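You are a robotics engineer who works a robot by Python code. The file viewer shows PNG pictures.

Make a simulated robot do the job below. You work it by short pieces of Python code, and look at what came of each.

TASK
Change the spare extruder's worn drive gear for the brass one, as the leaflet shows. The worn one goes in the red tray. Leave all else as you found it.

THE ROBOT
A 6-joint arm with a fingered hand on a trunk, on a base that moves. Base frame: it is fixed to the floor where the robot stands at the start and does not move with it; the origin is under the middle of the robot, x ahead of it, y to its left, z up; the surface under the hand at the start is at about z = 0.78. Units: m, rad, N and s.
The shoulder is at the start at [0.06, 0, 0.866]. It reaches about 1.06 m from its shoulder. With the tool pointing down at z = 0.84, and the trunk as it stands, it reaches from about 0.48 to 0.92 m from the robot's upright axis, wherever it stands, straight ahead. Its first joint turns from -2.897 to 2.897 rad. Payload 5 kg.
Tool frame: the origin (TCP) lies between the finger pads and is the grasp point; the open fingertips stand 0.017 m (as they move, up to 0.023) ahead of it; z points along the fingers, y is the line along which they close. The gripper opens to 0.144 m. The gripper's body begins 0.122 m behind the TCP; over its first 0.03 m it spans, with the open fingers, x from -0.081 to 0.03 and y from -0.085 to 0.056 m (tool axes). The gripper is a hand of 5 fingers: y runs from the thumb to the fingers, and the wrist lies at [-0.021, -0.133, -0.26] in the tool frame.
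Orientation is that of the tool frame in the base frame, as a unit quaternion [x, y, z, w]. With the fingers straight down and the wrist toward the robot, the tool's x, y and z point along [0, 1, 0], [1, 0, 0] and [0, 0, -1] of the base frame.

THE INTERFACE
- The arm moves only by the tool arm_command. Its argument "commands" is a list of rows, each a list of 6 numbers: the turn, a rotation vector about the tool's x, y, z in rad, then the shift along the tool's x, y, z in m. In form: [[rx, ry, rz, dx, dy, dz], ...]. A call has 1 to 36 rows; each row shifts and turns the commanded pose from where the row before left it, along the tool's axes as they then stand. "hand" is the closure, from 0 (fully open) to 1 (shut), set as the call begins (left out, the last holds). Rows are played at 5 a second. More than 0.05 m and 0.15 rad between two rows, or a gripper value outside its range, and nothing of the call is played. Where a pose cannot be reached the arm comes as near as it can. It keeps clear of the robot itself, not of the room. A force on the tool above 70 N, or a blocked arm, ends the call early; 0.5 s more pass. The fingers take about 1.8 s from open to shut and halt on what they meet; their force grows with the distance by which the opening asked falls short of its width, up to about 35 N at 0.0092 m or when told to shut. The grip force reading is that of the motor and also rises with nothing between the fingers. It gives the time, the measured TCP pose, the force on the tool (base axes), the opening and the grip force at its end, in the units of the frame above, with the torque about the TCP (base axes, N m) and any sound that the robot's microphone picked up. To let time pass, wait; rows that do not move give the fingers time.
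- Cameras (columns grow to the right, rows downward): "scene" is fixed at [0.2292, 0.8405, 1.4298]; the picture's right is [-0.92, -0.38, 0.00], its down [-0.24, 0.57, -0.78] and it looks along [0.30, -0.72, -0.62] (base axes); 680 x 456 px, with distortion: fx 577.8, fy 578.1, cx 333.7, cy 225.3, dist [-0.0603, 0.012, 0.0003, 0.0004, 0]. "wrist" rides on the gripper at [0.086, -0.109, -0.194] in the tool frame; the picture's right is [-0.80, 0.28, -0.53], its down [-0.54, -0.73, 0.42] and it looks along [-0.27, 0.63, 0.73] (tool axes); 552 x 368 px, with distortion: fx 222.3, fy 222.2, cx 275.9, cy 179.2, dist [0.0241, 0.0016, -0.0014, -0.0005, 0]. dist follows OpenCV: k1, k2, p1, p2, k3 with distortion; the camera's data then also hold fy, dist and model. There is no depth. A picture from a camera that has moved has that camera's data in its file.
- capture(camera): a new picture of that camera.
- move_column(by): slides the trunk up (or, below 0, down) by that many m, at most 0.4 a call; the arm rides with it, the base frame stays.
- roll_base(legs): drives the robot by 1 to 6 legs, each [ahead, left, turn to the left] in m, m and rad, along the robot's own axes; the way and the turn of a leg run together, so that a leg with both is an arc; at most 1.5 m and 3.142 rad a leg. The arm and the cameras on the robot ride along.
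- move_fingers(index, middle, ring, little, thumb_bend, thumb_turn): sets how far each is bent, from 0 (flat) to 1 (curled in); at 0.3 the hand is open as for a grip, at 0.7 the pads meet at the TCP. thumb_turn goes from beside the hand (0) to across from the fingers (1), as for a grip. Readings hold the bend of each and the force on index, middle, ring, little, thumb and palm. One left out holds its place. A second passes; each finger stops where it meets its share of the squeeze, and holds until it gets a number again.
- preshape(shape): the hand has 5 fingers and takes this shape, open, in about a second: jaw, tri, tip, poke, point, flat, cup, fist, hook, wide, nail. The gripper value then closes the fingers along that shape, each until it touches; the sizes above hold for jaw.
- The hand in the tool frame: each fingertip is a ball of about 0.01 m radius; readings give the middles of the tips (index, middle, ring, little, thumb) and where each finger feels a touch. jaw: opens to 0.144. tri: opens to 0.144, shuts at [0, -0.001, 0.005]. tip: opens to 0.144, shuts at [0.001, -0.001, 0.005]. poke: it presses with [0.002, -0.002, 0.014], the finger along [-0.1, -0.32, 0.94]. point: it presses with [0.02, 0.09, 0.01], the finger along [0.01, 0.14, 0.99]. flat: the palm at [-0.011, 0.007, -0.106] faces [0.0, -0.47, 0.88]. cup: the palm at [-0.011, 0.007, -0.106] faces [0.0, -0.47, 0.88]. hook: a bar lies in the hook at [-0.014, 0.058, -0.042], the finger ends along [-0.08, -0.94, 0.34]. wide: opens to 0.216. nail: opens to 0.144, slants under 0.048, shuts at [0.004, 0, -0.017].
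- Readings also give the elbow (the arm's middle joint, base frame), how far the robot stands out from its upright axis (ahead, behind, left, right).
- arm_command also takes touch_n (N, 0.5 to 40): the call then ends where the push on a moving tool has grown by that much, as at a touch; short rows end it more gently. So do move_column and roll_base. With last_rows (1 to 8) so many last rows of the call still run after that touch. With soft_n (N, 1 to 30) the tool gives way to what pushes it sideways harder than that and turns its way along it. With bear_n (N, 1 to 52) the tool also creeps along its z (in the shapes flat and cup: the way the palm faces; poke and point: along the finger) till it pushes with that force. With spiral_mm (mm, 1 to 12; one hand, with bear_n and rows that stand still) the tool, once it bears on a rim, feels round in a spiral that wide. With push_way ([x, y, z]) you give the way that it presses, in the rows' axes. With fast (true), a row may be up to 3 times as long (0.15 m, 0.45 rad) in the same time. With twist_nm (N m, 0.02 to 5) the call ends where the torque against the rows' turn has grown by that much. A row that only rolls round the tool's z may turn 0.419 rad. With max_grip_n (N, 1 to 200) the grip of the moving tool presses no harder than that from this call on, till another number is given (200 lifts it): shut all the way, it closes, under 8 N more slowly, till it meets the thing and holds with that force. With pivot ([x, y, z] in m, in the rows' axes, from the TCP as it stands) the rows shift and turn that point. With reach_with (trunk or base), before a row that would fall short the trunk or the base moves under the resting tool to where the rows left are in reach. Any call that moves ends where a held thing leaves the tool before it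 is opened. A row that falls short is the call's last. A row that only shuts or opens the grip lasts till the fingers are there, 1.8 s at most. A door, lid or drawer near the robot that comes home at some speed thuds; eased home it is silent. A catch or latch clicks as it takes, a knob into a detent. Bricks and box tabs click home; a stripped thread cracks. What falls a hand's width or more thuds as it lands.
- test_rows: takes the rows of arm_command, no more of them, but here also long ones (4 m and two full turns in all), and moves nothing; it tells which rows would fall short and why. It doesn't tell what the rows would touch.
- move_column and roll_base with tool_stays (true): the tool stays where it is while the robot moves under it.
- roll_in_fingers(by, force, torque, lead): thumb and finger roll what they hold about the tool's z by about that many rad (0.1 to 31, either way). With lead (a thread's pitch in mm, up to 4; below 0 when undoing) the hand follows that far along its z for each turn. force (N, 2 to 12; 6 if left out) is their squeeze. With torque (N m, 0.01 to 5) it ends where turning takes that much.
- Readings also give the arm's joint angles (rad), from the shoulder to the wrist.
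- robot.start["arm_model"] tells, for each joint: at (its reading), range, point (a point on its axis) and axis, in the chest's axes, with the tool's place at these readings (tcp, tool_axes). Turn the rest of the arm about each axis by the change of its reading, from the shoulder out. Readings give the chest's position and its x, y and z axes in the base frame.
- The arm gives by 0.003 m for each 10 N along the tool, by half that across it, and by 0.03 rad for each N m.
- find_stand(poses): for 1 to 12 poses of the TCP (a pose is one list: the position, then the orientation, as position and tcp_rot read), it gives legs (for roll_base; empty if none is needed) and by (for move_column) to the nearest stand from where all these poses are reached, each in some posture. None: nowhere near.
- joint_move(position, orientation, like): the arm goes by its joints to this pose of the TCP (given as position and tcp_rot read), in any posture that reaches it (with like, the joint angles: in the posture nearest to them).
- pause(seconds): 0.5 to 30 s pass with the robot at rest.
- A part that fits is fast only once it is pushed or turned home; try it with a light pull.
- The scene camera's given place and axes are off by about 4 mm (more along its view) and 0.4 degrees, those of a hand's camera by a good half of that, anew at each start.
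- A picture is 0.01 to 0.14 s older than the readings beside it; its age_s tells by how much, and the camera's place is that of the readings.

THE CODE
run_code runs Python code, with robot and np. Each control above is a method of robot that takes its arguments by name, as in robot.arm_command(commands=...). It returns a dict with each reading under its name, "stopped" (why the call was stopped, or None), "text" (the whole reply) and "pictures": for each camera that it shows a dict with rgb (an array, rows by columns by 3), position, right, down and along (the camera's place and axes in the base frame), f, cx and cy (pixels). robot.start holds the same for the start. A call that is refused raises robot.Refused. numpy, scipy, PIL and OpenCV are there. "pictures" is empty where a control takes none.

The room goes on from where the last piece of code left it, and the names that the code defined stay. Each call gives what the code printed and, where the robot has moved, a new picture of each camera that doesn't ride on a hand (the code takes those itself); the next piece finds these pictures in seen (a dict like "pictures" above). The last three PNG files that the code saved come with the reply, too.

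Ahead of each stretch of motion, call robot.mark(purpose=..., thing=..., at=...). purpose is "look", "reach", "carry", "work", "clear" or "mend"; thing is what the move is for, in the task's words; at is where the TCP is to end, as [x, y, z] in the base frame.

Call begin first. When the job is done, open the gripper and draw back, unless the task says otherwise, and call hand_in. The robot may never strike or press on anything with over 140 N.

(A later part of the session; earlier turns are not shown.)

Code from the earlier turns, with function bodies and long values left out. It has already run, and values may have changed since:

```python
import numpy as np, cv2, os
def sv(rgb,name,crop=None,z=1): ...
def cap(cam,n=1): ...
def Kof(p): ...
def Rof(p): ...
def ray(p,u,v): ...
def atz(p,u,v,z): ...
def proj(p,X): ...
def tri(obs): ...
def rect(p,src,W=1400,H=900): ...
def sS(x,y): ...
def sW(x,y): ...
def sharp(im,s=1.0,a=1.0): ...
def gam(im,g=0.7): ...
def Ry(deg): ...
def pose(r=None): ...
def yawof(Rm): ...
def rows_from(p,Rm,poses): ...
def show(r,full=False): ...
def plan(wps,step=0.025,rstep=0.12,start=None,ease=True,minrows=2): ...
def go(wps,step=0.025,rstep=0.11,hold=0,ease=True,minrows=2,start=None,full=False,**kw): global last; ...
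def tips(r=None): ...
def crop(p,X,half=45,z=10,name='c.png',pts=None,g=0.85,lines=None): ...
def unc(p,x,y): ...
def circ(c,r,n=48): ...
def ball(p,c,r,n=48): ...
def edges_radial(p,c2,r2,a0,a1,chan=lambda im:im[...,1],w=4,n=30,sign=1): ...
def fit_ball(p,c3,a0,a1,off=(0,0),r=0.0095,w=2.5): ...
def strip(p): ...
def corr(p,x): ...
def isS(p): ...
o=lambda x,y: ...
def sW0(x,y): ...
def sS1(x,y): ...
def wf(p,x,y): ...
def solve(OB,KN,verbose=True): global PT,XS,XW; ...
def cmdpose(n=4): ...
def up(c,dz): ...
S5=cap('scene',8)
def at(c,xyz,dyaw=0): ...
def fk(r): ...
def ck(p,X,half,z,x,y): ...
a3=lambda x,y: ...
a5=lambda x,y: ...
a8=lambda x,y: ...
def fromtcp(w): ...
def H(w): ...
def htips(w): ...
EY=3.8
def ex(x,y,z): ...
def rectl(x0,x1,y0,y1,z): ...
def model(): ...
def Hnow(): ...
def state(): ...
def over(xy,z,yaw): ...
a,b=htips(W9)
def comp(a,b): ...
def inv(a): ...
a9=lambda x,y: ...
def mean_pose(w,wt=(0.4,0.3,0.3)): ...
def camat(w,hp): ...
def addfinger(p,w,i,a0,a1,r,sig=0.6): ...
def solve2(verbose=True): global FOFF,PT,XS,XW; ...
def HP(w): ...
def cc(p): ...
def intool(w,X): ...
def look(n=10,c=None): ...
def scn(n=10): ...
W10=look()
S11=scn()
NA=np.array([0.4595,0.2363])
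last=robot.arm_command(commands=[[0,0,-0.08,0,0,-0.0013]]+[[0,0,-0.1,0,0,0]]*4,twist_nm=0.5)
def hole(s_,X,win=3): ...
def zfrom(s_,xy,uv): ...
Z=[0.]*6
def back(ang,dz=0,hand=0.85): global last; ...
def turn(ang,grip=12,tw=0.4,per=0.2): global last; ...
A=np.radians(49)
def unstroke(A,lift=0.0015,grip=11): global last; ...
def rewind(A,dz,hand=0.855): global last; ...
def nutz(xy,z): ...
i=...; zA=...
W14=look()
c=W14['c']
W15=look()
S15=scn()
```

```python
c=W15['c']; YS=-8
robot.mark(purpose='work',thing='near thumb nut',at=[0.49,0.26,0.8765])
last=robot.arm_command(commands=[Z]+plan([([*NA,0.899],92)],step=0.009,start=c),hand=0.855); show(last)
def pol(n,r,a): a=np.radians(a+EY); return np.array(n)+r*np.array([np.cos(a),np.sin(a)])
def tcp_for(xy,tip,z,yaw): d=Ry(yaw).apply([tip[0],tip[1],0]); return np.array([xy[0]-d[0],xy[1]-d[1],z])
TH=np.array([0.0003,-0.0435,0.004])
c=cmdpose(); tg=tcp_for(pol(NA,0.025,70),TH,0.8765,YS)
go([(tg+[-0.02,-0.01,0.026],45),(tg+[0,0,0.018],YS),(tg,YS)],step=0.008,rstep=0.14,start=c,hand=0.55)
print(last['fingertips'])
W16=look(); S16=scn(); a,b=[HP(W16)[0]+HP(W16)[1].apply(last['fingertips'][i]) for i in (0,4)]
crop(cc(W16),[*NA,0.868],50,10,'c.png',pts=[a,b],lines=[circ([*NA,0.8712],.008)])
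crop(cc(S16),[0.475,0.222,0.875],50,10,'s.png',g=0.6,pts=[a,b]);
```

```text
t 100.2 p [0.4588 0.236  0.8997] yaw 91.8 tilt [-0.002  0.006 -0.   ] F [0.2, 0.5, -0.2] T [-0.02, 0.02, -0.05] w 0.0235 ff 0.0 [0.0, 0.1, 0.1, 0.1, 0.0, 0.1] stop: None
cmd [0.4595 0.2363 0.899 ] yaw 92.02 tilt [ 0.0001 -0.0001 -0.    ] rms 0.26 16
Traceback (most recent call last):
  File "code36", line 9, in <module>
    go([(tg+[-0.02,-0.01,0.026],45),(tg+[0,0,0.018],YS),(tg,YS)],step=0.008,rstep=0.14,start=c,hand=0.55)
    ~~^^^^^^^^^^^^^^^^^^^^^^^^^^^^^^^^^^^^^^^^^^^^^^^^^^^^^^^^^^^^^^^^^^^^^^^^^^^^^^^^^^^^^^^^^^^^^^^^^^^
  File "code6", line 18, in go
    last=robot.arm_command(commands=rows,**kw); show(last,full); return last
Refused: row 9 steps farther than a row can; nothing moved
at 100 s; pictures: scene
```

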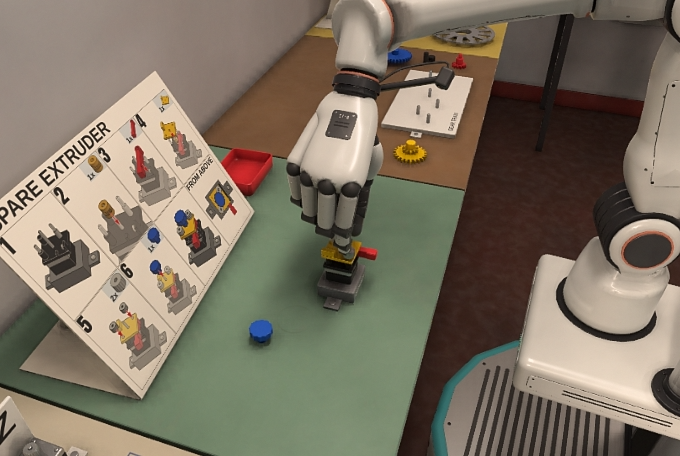

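```python
go([(tg+[-0.02,-0.01,0.026],45),(tg+[0,0,0.018],YS),(tg,YS)],step=0.008,rstep=0.125,start=c,hand=0.55)
print(last['fingertips'])
W16=look(); S16=scn(); a,b=[HP(W16)[0]+HP(W16)[1].apply(last['fingertips'][i]) for i in (0,4)]
crop(cc(W16),[*NA,0.868],50,10,'c.png',pts=[a,b],lines=[circ([*NA,0.8712],.008)])
crop(cc(S16),[0.475,0.222,0.875],50,10,'s.png',g=0.6,pts=[a,b]);
```

```text
t 104.8 p [0.5104 0.254  0.8769] yaw -8.0 tilt [-0.002 -0.001 -0.   ] F [0.3, -0.3, -0.2] T [0.01, -0.05, -0.01] w 0.0631 ff 0.1 [0.1, 0.1, 0.1, 0.0, 0.0, 0.0] stop: None
[[0.0, 0.0422, 0.0049], [-0.0117, -0.0054, -0.0673], [-0.0352, -0.0101, -0.079], [-0.0513, -0.0122, -0.0881], [0.0008, -0.0438, 0.0044]]
cmd [0.5096 0.254  0.8765] yaw -8.00 tilt [-0.0001  0.0004  0.    ] rms 0.24 16
hand [0.5103 0.2538 0.8767] yaw -8.0
at 105 s; pictures: scene, c.png, s.png
```

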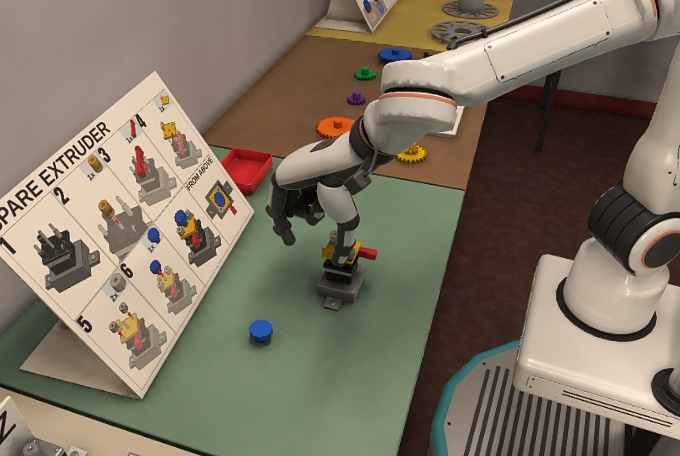

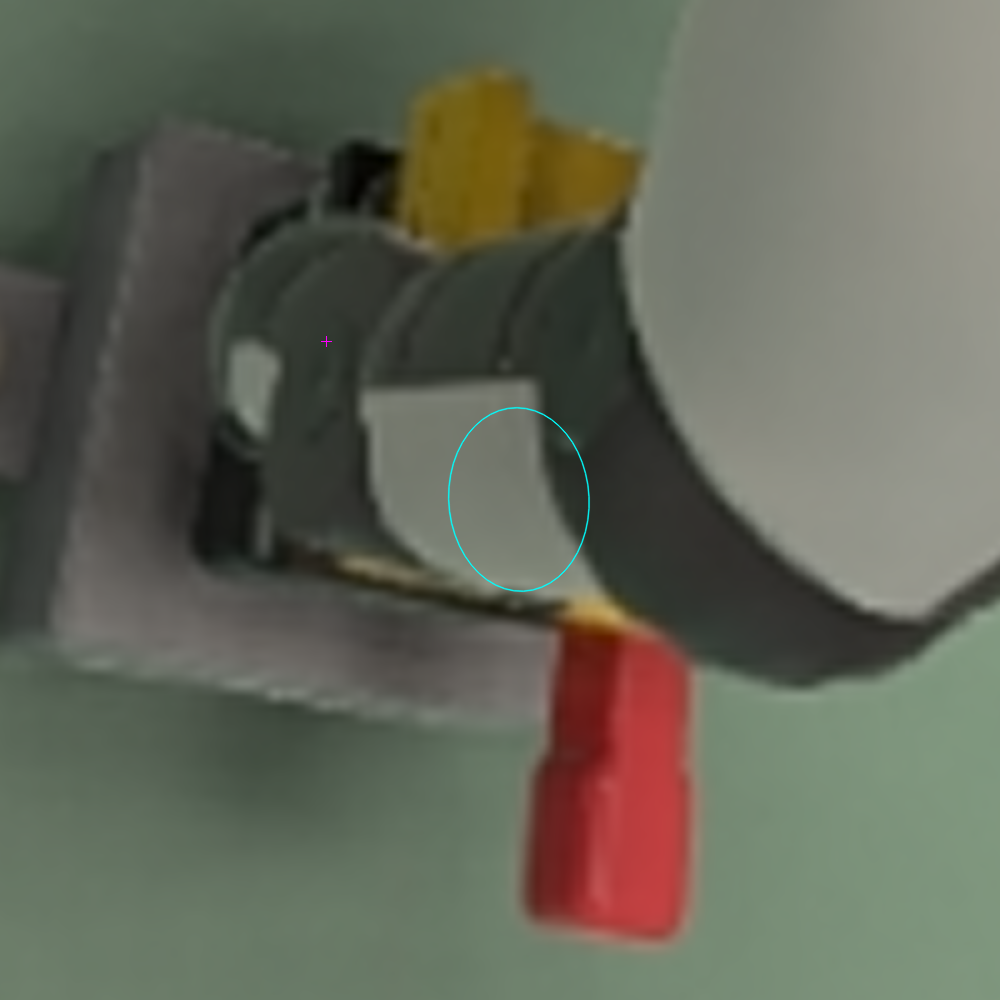

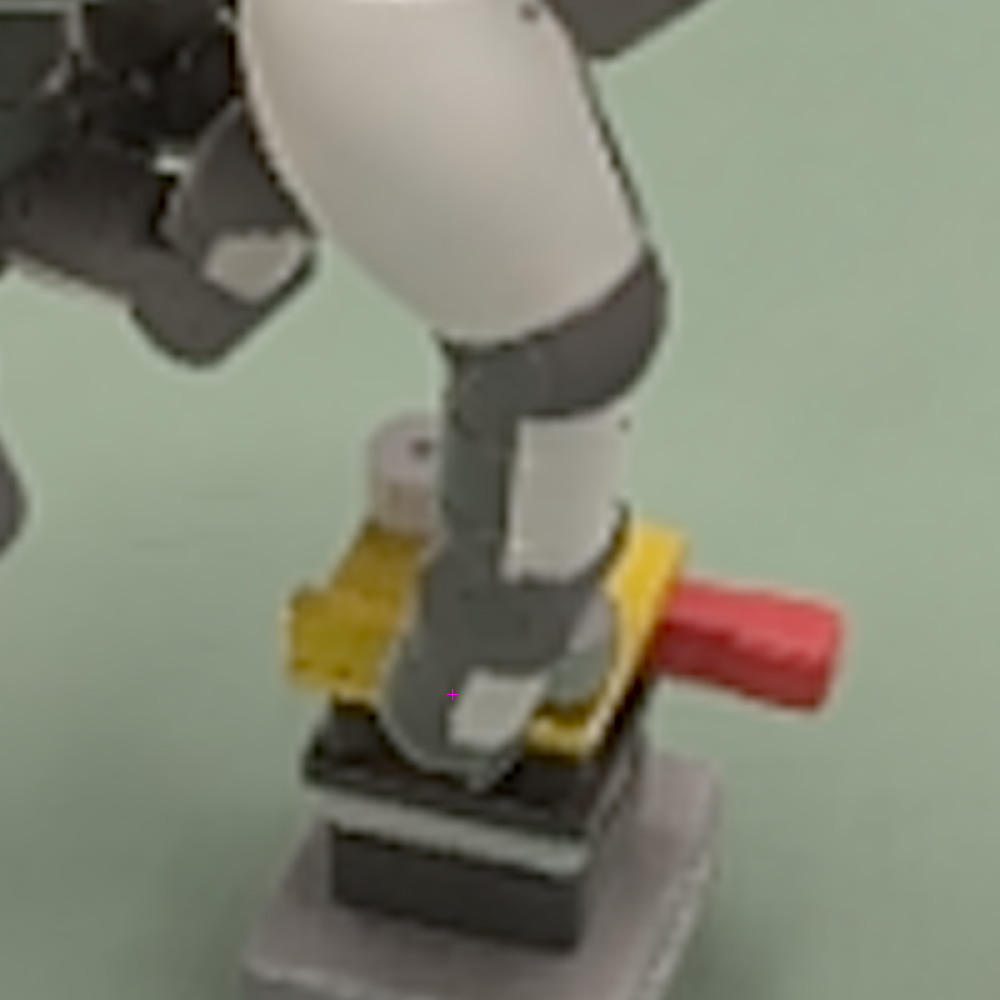

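```python
def orbit(n,tip,seq,z,start,yaw=None,**kw):
    global last
    yaw=YS if yaw is None else yaw
    poses=[(tcp_for(pol(n,r,a),tip,z,yaw),Ry(yaw)) for r,a in seq]
    last=robot.arm_command(commands=rows_from(*start,poses),**kw)
    return poses[-1]
def frad(n,a):
    F=np.array(last.get('mean force',last['contact_force'])); d=pol([0,0],1,a); return 'rad %.1f tan %.1f z %.1f'%(F[:2]@d,F[1]*d[0]-F[0]*d[1],F[2])
TH=np.array([0.0005,-0.0437,0.004]); c=W16['c']; r0=0.0165; zs=0.876
c=orbit(NA,TH,[(0.020,72),(r0,78),(r0,90)],zs,c); print(frad(NA,90),last['finger forces'],last.get('touch'),last['fingertips'][4])
c=orbit(NA,TH,[(r0,a) for a in range(105,166,15)],zs,c); print(frad(NA,165),last['finger forces'],last.get('touch'),last['fingertips'][4])
c=orbit(NA,TH,[(r0,a) for a in range(180,256,15)],zs,c); print(frad(NA,255),last['finger forces'],last.get('touch'),last['fingertips'][4])
print(last['time_s'])
s_=cap('scene',10); zA=nutz(NA,0.8715); crop(cc(s_),[*NA,0.868],25,16,'s.png',g=0.7);
```

```text
rad 1.8 tan -1.6 z 0.3 [0.0, 0.0, 0.1, 0.0, 2.1, 0.0] [None, None, None, None, [-0.0085, -0.0399, 0.0037]] [0.0025, -0.0434, 0.0032]
rad 1.5 tan -0.6 z 0.7 [0.1, 0.0, 0.0, 0.0, 1.2, 0.1] [None, None, None, None, [-0.0034, -0.0352, 0.0045]] [-0.0025, -0.045, 0.0037]
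rad 1.2 tan -0.1 z 0.1 [0.0, 0.0, 0.0, 0.0, 1.0, 0.0] [None, None, None, None, [0.009, -0.0411, 0.0038]] [-0.0012, -0.0398, 0.004]
109.1
   nut [348.3769 249.5388] 0.87137
at 109 s; pictures: scene, s.png
```

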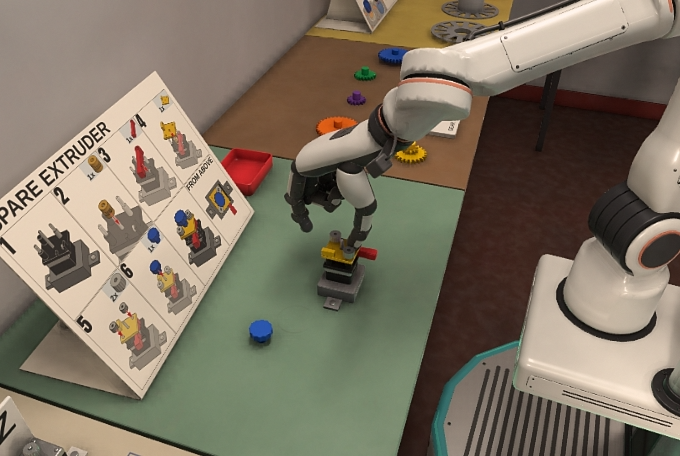

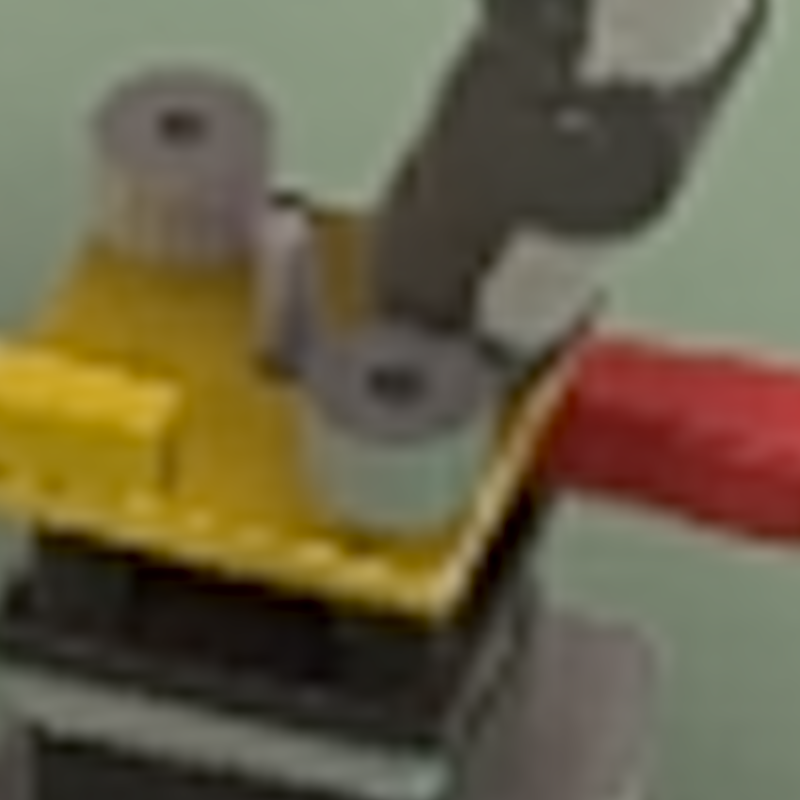

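```python
r0=0.012; zs=0.8757
seq=[(0.023,250)]+[(0.024,a) for a in range(220,69,-30)]+[(0.018,68),(r0,75)]+[(r0,a) for a in range(95,166,18)]
c=orbit(NA,TH,seq,zs,c); print(frad(NA,167),last['finger forces'],last.get('touch'),last['fingertips'][4])
c=orbit(NA,TH,[(r0,a) for a in range(185,258,18)],zs,c); print(frad(NA,257),last['finger forces'],last.get('touch'),last['fingertips'][4])
print(last['time_s'])
s_=cap('scene',10); zA=nutz(NA,0.872); crop(cc(s_),[*NA,0.868],25,16,'s.png',g=0.7);
```

```text
rad 3.2 tan -2.0 z -0.1 [0.0, 0.0, 0.1, 0.0, 3.0, 0.1] [None, None, None, None, [-0.006, -0.0402, 0.0038]] [-0.005, -0.0495, 0.0046]
rad 3.9 tan -1.0 z -0.3 [0.1, 0.1, 0.0, 0.0, 4.4, 0.1] [None, None, None, None, [0.0057, -0.0406, 0.0041]] [-0.0026, -0.0367, 0.0036]
113.7
   nut [348.3821 249.4162] 0.8716
at 114 s; pictures: scene, s.png
```

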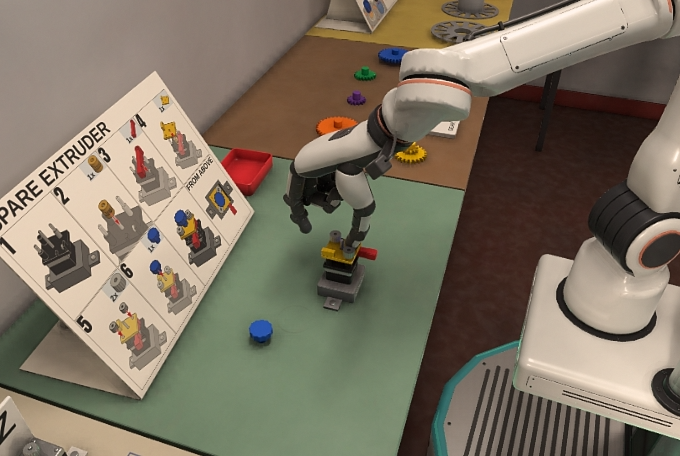

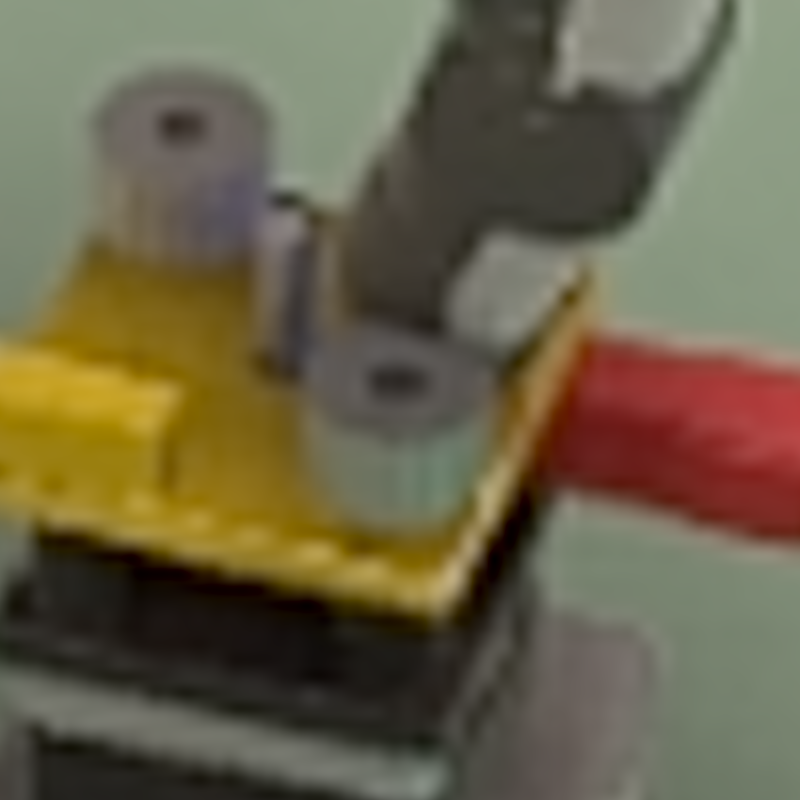

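```python
sA=cap('scene',30)
r0=0.011
seq=[(0.023,255)]+[(0.024,a) for a in range(220,69,-30)]+[(0.018,68),(r0,75)]+[(r0,a) for a in range(90,256,15)]
c=orbit(NA,TH,seq,zs,c); print(frad(NA,255),last['finger forces'],last.get('touch'),last['fingertips'][4],last.get('heard'))
print(last['time_s'])
sB=cap('scene',30); zA=nutz(NA,0.872)
sv(np.hstack([crop(cc(x),[*NA,0.868],14,22,None,g=0.7) for x in (sA,sB)]),'s.png')
```

```text
rad 3.6 tan 0.6 z 0.4 [0.0, 0.0, 0.1, 0.0, 4.0, 0.0] [None, None, None, None, [0.0065, -0.0408, 0.0035]] [-0.0026, -0.0367, 0.0036] None
118.4
   nut [348.6638 249.3091] 0.87181
at 118 s; pictures: scene, s.png
```

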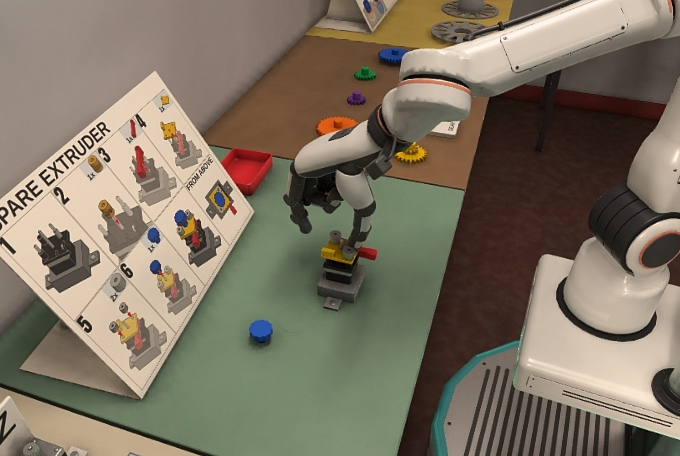

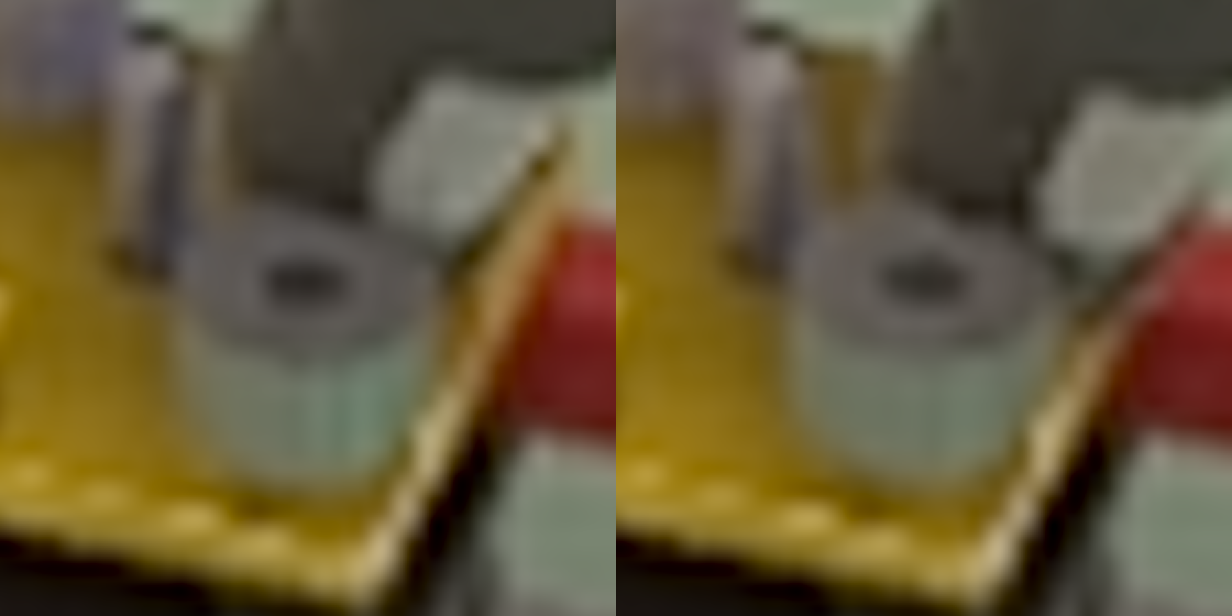

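```python
robot.mark(purpose='reach',thing='near thumb nut',at=[*NA,0.876])
p1=tcp_for(pol(NA,0.023,245),TH,0.877,YS)
go([(p1,YS),(p1+[0,0,0.02],0),([0.468,0.228,0.90],35)],step=0.008,rstep=0.125,start=c)
c=cmdpose()
go([([*NA,0.896],54),([*NA,0.876],54)],step=0.005,rstep=0.1,start=c,hand=0.83)
W17=look(); sC=scn(30); zA=nutz(NA,0.872)
sv(np.hstack([crop(cc(x),[*NA,0.868],14,22,None,g=0.7) for x in (S11,sC)]),'s.png')
crop(cc(W17),[*NA,0.868],40,12,'c.png',lines=[circ([*NA,0.8716],.008)]);
```

```text
t 121.3 p [0.4665 0.228  0.9001] yaw 35.1 tilt [-0.005 -0.004 -0.   ] F [-0.3, -0.1, -0.3] T [-0.04, 0.03, 0.03] w 0.0649 ff 0.1 [0.0, 0.0, 0.0, 0.1, 0.1, 0.0] stop: None
cmd [0.4675 0.2279 0.8998] yaw 34.97 tilt [ 0.0003 -0.0005 -0.    ] rms 0.25 16
t 123.7 p [0.4596 0.2371 0.8758] yaw 53.9 tilt [ 0.002 -0.001  0.   ] F [-0.4, 0.3, -0.8] T [0.0, -0.01, -0.01] w 0.0227 ff 0.0 [0.1, 0.1, 0.0, 0.1, 0.1, 0.0] stop: None
cmd [0.4595 0.2364 0.8761] yaw 54.00 tilt [-0.0003  0.      0.    ] rms 0.28 16
hand [0.4596 0.2366 0.8758] yaw 54.0
   nut [348.5882 249.2523] 0.87192
at 124 s; pictures: scene, s.png, c.png
```

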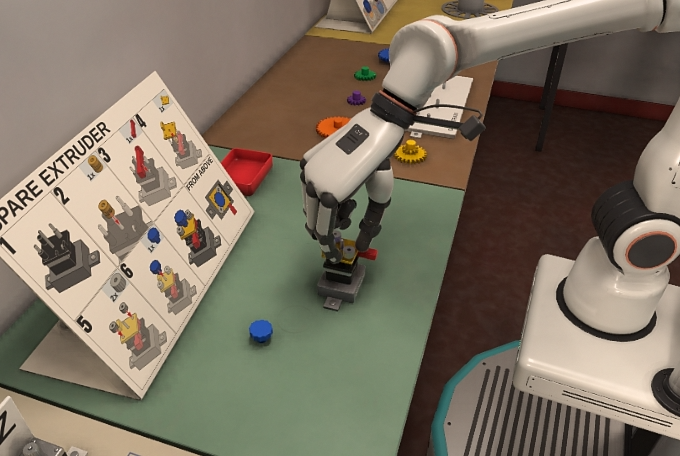

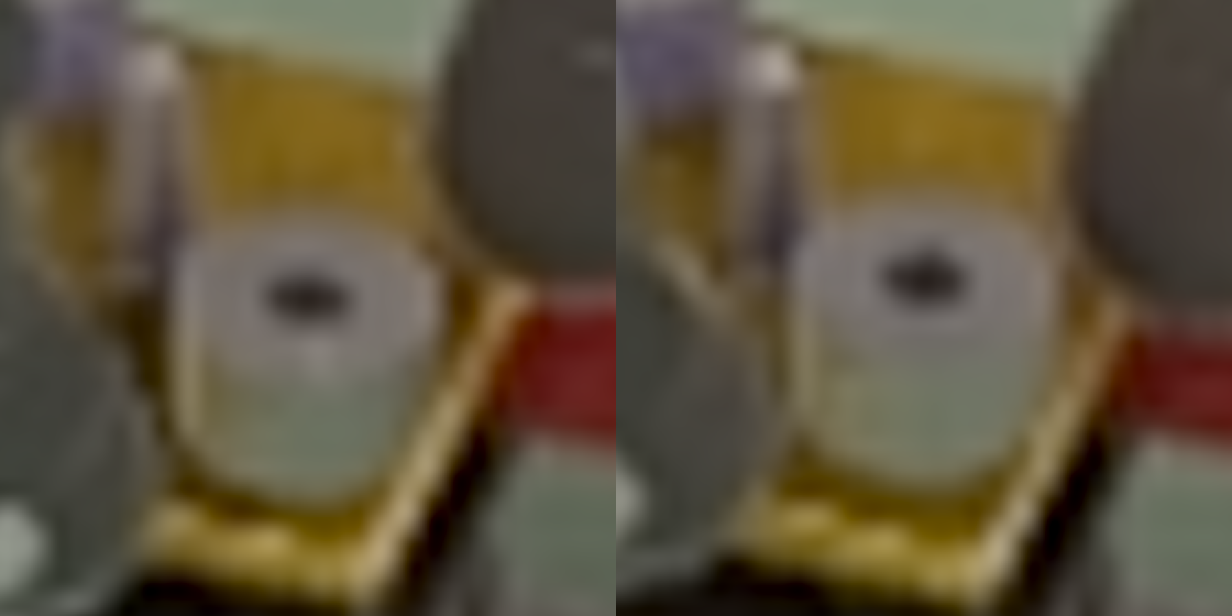

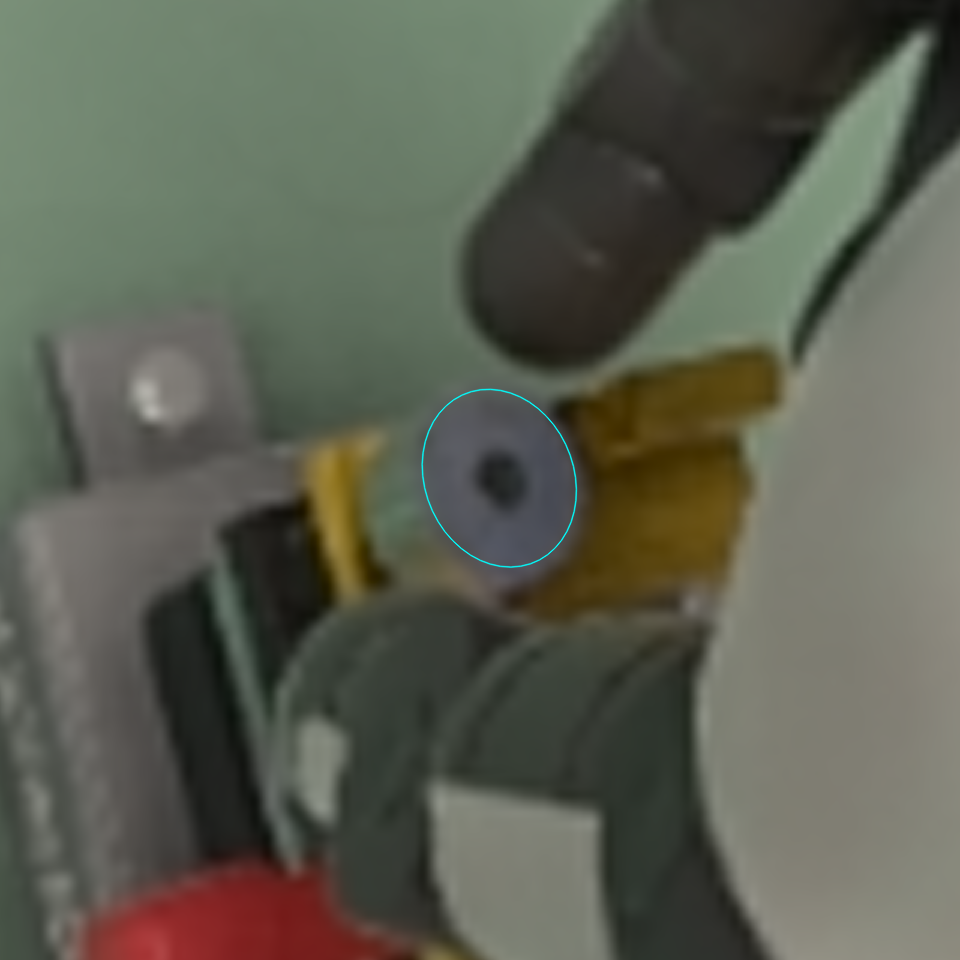

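```python
robot.mark(purpose='work',thing='near thumb nut',at=[*NA,0.8785])
A=np.radians(48)
f=unstroke(A,lift=0.0025)
W18=look(); crop(cc(W18),[*NA,0.872],30,14,'c.png',lines=[circ([*NA,0.872],.008)]);
```

```text
t 126.0 mean F [-0.91, 0.65, -2.09] w 0.0117 yaw 102 [[0.0018, 0.0081, 0.0063], [-0.001, -0.0084, 0.0043]] None None
cmd [0.4595 0.2364 0.8786] yaw 102.01 tilt [-0.0005  0.     -0.    ] rms 0.26 16
hand [0.4598 0.2361 0.8772] yaw 102.0
at 126 s; pictures: scene, c.png
```

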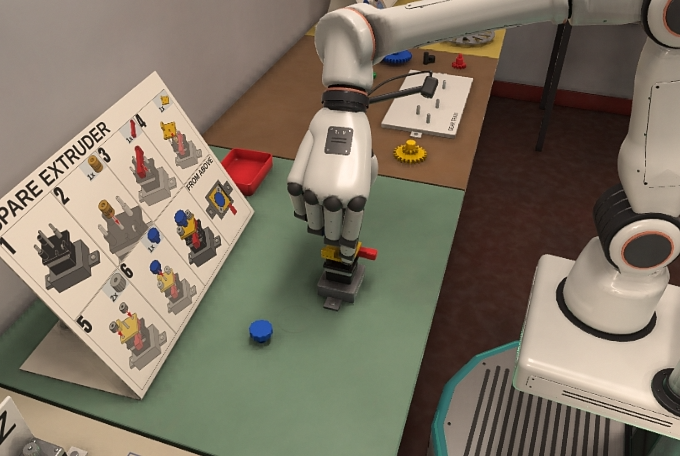

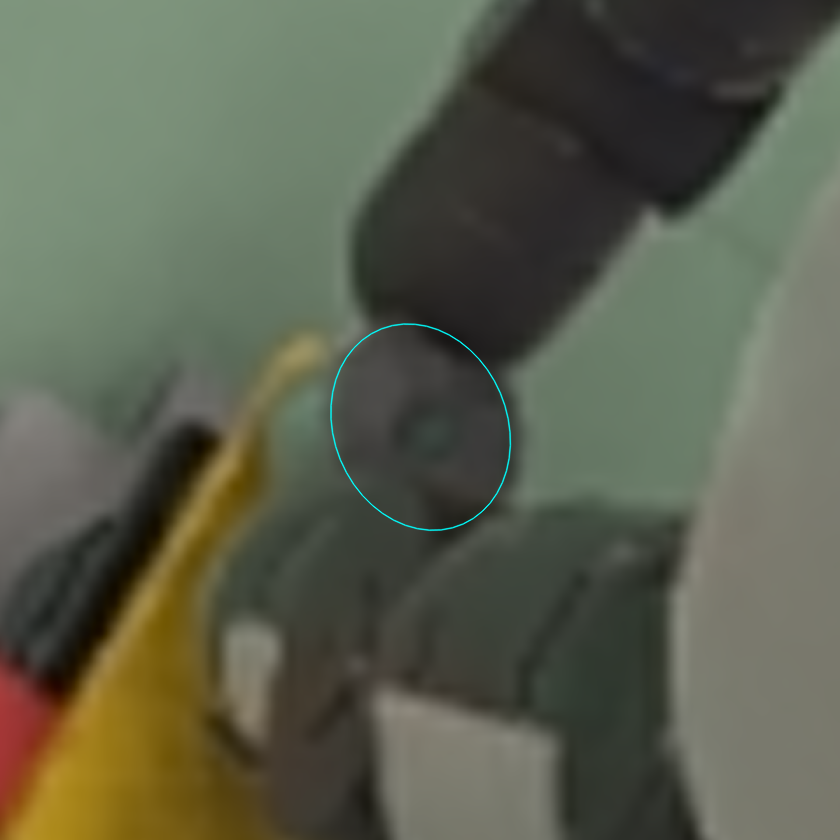

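```python
lift=0.0025
for i in range(14):
    rewind(A,lift-0.0001); zA=nutz(NA,zA); lift=0.003
    f=unstroke(A,lift=lift)
    if f>-0.8 or last['stopped'] or last.get('heard'): break
print(i)
```

```text
nut [348.464  249.1956] 0.87203
t 130.3 mean F [-1.39, 1.6, -3.83] w 0.0116 yaw 102 [[0.0007, 0.0076, 0.0054], [0.0002, -0.0089, 0.0055]] None None
   nut [348.4742 249.2024] 0.87202
t 134.9 mean F [-1.11, -1.03, -3.55] w 0.0131 yaw 102 [[0.0021, 0.0089, 0.0051], [0.0007, -0.0078, 0.0053]] None None
   nut [348.3041 249.1659] 0.87209
t 139.4 mean F [-0.13, -0.24, -2.17] w 0.0109 yaw 102 [[0.0022, 0.0083, 0.0058], [0.0002, -0.0077, 0.0048]] None None
   nut [348.393  249.0353] 0.87234
t 143.7 mean F [-0.32, 2.34, -4.23] w 0.0103 yaw 102 [[0.0012, 0.0073, 0.0059], [-0.0003, -0.0092, 0.0053]] None None
   nut [348.4973 248.9915] 0.87242
t 149.2 mean F [-1.78, 0.32, -2.85] w 0.0119 yaw 102 [[0.0014, 0.0082, 0.0057], [0.0008, -0.0084, 0.0045]] None None
   nut [348.5438 248.936 ] 0.87253
t 153.5 mean F [1.26, 2.23, -5.39] w 0.0101 yaw 102 [[0.0009, 0.0083, 0.0053], [0.0, -0.0085, 0.0053]] None None
   nut [348.5247 248.8509] 0.8727
t 159.5 mean F [1.17, 0.12, -3.91] w 0.0124 yaw 102 [[0.0009, 0.0084, 0.0062], [-0.0004, -0.0087, 0.0045]] None None
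   nut [348.5637 248.7851] 0.87282
t 163.9 mean F [-0.42, 1.28, -3.02] w 0.0081 yaw 102 [[0.0011, 0.008, 0.0063], [-0.0003, -0.008, 0.005]] None None
   nut [348.3888 248.6492] 0.87308
t 168.5 mean F [0.08, 0.25, -5.11] w 0.011 yaw 102 [[0.0011, 0.0074, 0.0061], [0.0004, -0.0092, 0.0038]] None None
   nut [348.4304 248.6699] 0.87304
t 173.9 mean F [-1.18, 1.39, -4.85] w 0.0106 yaw 102 [[0.001, 0.0082, 0.0057], [0.0013, -0.009, 0.0038]] None None
   nut [348.3917 248.6498] 0.87308
t 179.3 mean F [0.3, -0.28, -3.05] w 0.0114 yaw 102 [[0.0008, 0.0081, 0.0055], [0.0008, -0.0091, 0.0047]] None None
   nut [348.2373 248.6523] 0.87308
t 183.6 mean F [-0.26, 0.51, -0.31] w 0.0105 yaw 102 [[0.001, 0.0073, 0.0066], [0.0005, -0.0087, 0.0036]] None None
11
at 184 s; pictures: scene
```

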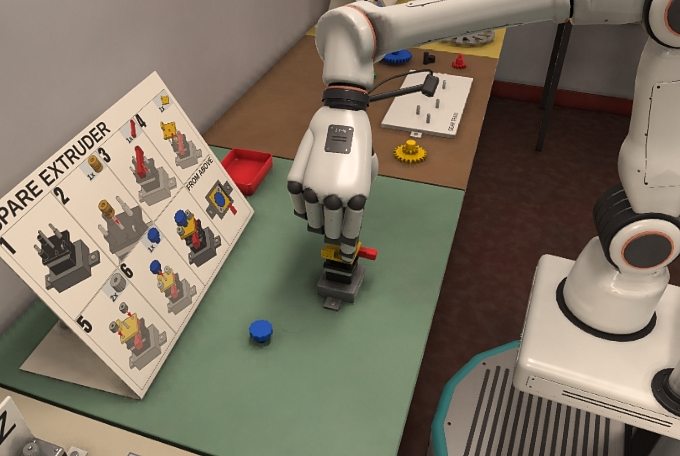

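```python
W19=look(); c=W19['c']; C_nutA=c
robot.mark(purpose='work',thing='near thumb nut',at=(c[0]+[0,0,0.016]).tolist())
go([up(c,0.016)],step=0.003,ease=False,start=c,touch_n=4); print(last.get('touch'),last.get('heard'))
W20=look(); S20=scn()
sv(np.hstack([crop(cc(w),[*NA,0.878],30,12,None) for w in (W19,W20)]),'c.png')
crop(cc(S20),[0.475,0.222,0.875],35,12,'s.png',g=0.6);
```

```text
cmd [0.4595 0.2364 0.8803] yaw 102.01 tilt [-0.0006  0.     -0.    ] rms 0.26 16
hand [0.4598 0.2365 0.8793] yaw 101.9
t 185.2 p [0.4592 0.2367 0.8954] yaw 101.8 tilt [-0.002 -0.    -0.   ] F [-0.2, 0.8, 0.1] T [-0.01, -0.01, 0.04] w 0.0105 ff 11.2 [11.2, 0.1, 0.0, 0.1, 11.1, 0.0] stop: None
[[0.0012, 0.0066, 0.0059], None, None, None, [0.0009, -0.009, 0.0038]] None
cmd [0.4595 0.2364 0.8965] yaw 102.01 tilt [-0.0005 -0.0001 -0.    ] rms 0.25 16
hand [0.4591 0.2368 0.896 ] yaw 101.9
at 185 s; pictures: scene, c.png, s.png
```

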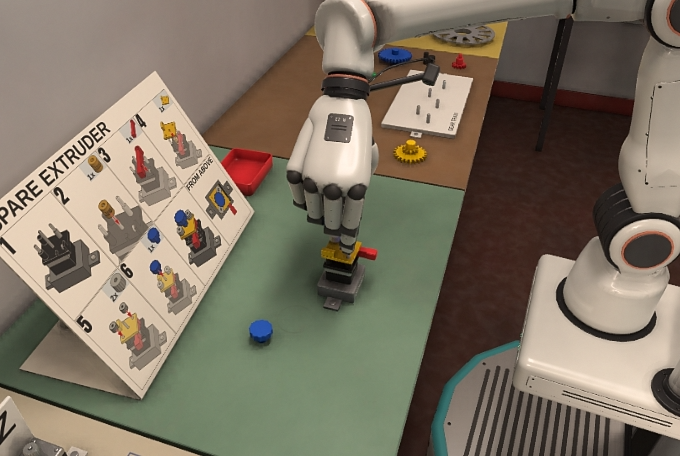

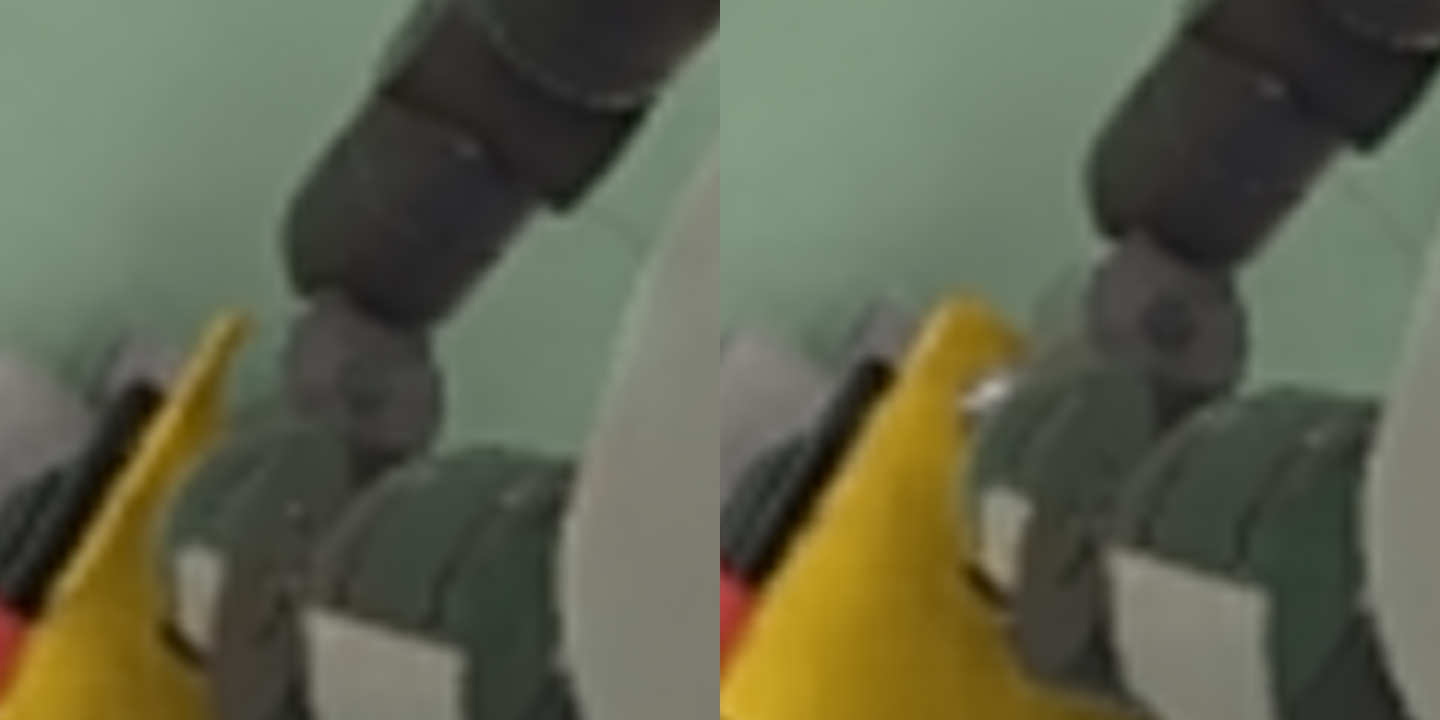

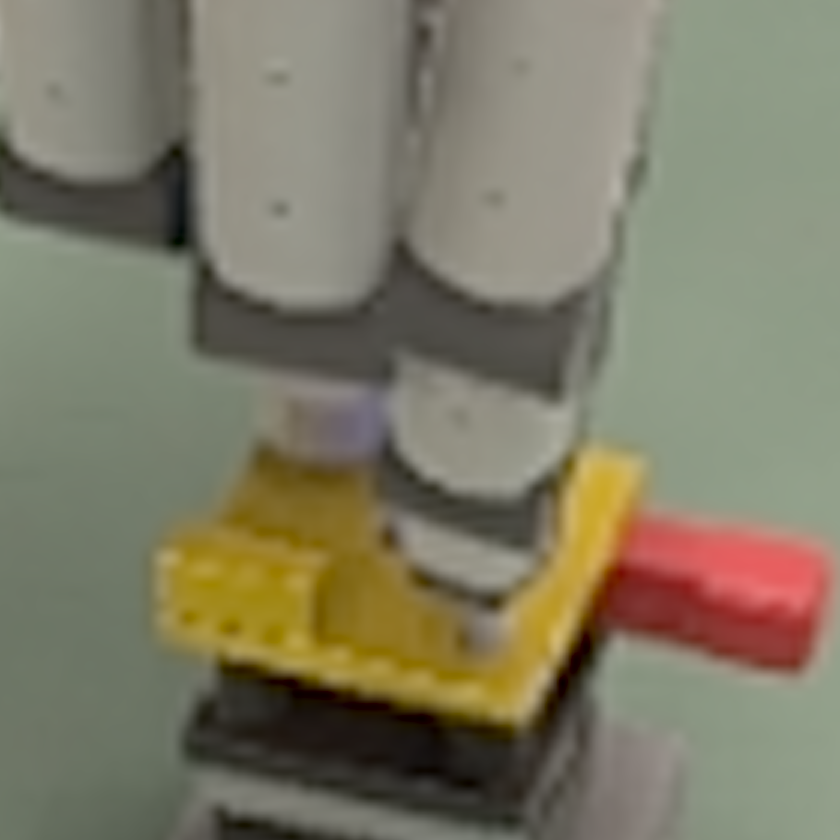

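```python
c=W20['c']; PA=np.array([0.45,0.335])
wps=[([0.458,0.255,0.902],95),([0.452,0.32,0.87],72),([*PA,0.808],65)]
t=robot.test_rows(commands=plan(wps+[([*PA,0.795],65)],start=c)); print(t['text'])
if 'every row is in reach' in t['text']:
    robot.mark(purpose='carry',thing='near thumb nut',at=[*PA,0.799])
    go(wps,start=c,step=0.02); print(last['joint angles'])
    c=cmdpose()
    go([up(c,-0.014)],step=0.0012,ease=False,start=c,touch_n=2.5); print(last.get('touch'))
    W21=look(); S21=scn()
    crop(cc(W21),[*PA,0.79],30,14,'c.png')
    crop(cc(S21),[0.475,0.222,0.865],25,16,'s.png',g=0.7);
```

```text
every row is in reach
fingertips at the last pose, as now bent (base frame): [[0.455, 0.349, 0.789], [0.46, 0.327, 0.878], [0.48, 0.314, 0.888], [0.494, 0.306, 0.896], [0.442, 0.319, 0.791]]
t 187.6 p [0.4497 0.3342 0.8087] yaw 64.7 tilt [-0.006 -0.001  0.   ] F [-0.3, 0.3, 0.1] T [0.01, -0.05, -0.03] w 0.0105 ff 10.8 [11.1, 0.0, 0.1, 0.0, 11.2, 0.0] stop: None
[-0.529, -0.044, 0.0, 2.086, 0.417, 0.737, -1.206]
cmd [0.4498 0.3351 0.808 ] yaw 65.00 tilt [ 0.0002 -0.      0.    ] rms 0.26 16
t 190.2 p [0.4501 0.3342 0.7978] yaw 64.7 tilt [-0.005 -0.003  0.   ] F [0.1, 0.1, -0.2] T [0.01, 0.0, 0.02] w 0.0108 ff 11.7 [11.7, 0.1, 0.0, 0.0, 11.3, 0.1] stop: stopped in row 10: the force on the tool changed by as much as was asked; the commanded pose now lies on the row's line, as far along as the tool got
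[[0.0006, 0.0086, 0.0066], None, None, None, [0.0008, -0.0097, 0.0047]]
cmd [0.4499 0.3351 0.7989] yaw 65.00 tilt [ 0.0002 -0.      0.    ] rms 0.26 16
hand [0.4505 0.3344 0.7983] yaw 64.9
at 190 s; pictures: scene, c.png, s.png
```

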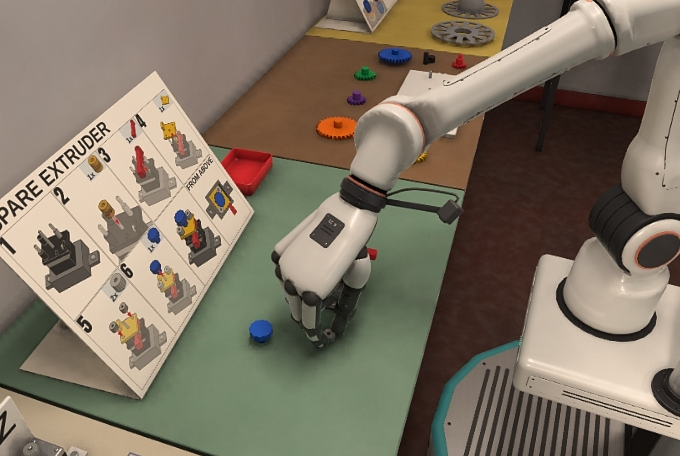

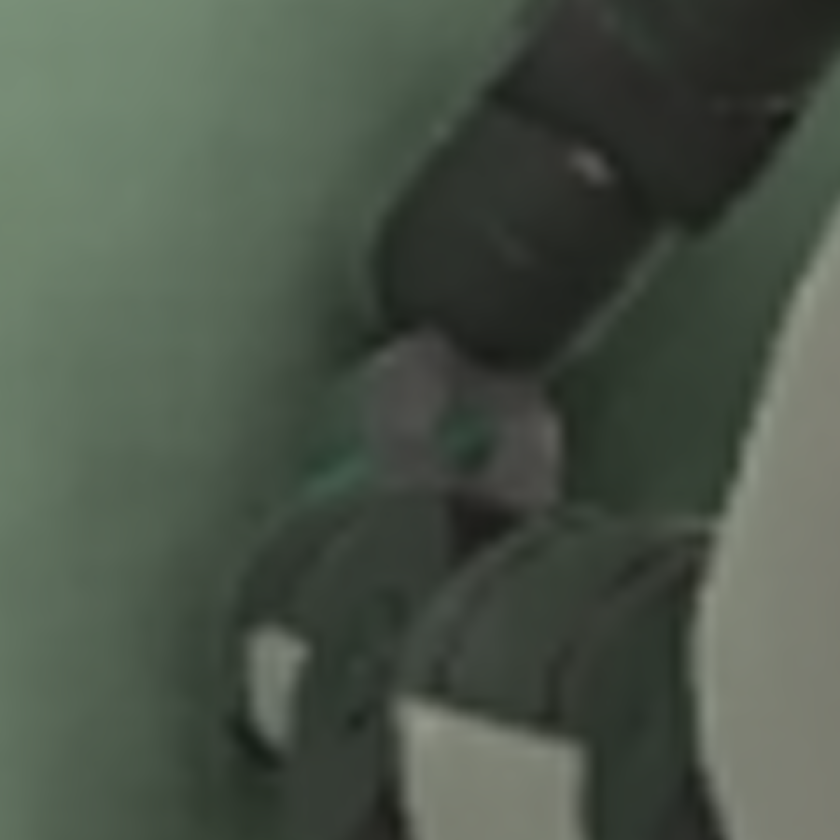

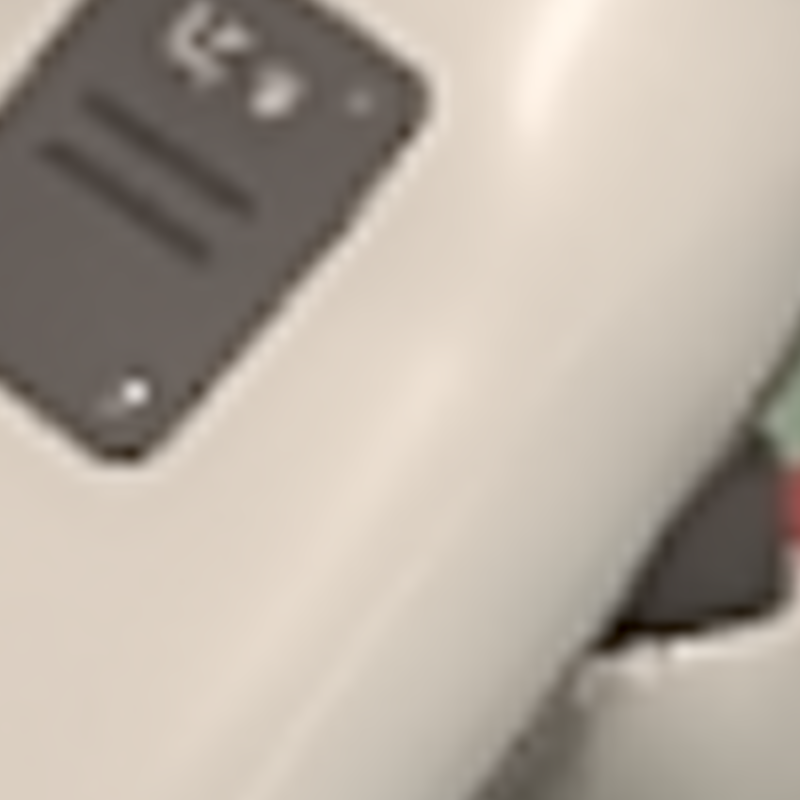

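```python
qa=atz(cc(S5),*hole(S5,[*NA,0.87]),0.8699)
for s_ in (sA,sB):
    uv=hole(s_,[0.493,0.209,0.87]); qb=atz(cc(s_),*uv,0.8699); print(uv,qa,qb,qb-qa)
NB=NA+(qb-qa)[:2]; print(NB,np.linalg.norm(NB-NA)/np.sqrt(2),np.degrees(np.arctan2(*(NB-NA)[::-1]))+45,(NA+NB)/2)
print(atz(cc(W10),671/2.5-.3,703/2.5-.3,0.8699))
c=W21['c']; CP_nutA=c
robot.mark(purpose='clear',thing='near thumb nut',at=[*PA,0.83])
last=robot.arm_command(commands=[Z,Z],hand=0.84); show(last)
W22=look(c=c); crop(cc(W22),[*PA,0.79],30,14,'a.png')
robot.mark(purpose='reach',thing='far thumb nut',at=[*NB,0.8755])
go([([*PA,0.83],63),([0.46,0.31,0.89],45),([*(NB+[0,0.01]),0.905],8),([*NB,0.893],0)],start=c,step=0.02)
W23=look(); S23=scn()
crop(cc(W23),[0.478,0.222,0.865],40,12,'c.png',lines=[circ([*NB,0.8699],.008),circ([*NA,0.858],.002),circ([*NA,0.866],.002)])
crop(cc(S23),[0.475,0.222,0.865],25,16,'s.png',g=0.7,lines=[circ([*NA,0.858],.002),circ([*NA,0.866],.002)]);
```

```text
[334.8621 233.4428] [0.46   0.2365 0.8699] [0.4934 0.2081 0.8699] [ 0.0334 -0.0285  0.    ]
[334.8475 233.446 ] [0.46   0.2365 0.8699] [0.4934 0.2081 0.8699] [ 0.0334 -0.0284  0.    ]
[0.4929 0.2079] 0.031009621919743584 4.565127604755482 [0.4762 0.2221]
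[0.4927 0.2077 0.8699]
t 191.9 p [0.451  0.3347 0.7985] yaw 64.7 tilt [-0.005 -0.003  0.   ] F [0.8, -0.1, 0.2] T [0.02, -0.03, 0.01] w 0.0221 ff 0.0 [0.2, 0.0, 0.1, 0.0, 0.1, 0.1] stop: None
hand [0.4505 0.3353 0.7986] yaw 64.9
t 195.4 p [0.4945 0.2074 0.8929] yaw -0.0 tilt [ 0.003 -0.003  0.   ] F [-0.8, -1.0, -0.3] T [0.03, -0.04, 0.01] w 0.0221 ff 0.1 [0.1, 0.0, 0.0, 0.1, 0.1, 0.1] stop: None
cmd [0.4928 0.208  0.8929] yaw -0.03 tilt [-0.0002  0.0001  0.    ] rms 0.27 16
hand [0.4936 0.2083 0.893 ] yaw -0.0
at 195 s; pictures: scene, a.png, c.png, s.png
```

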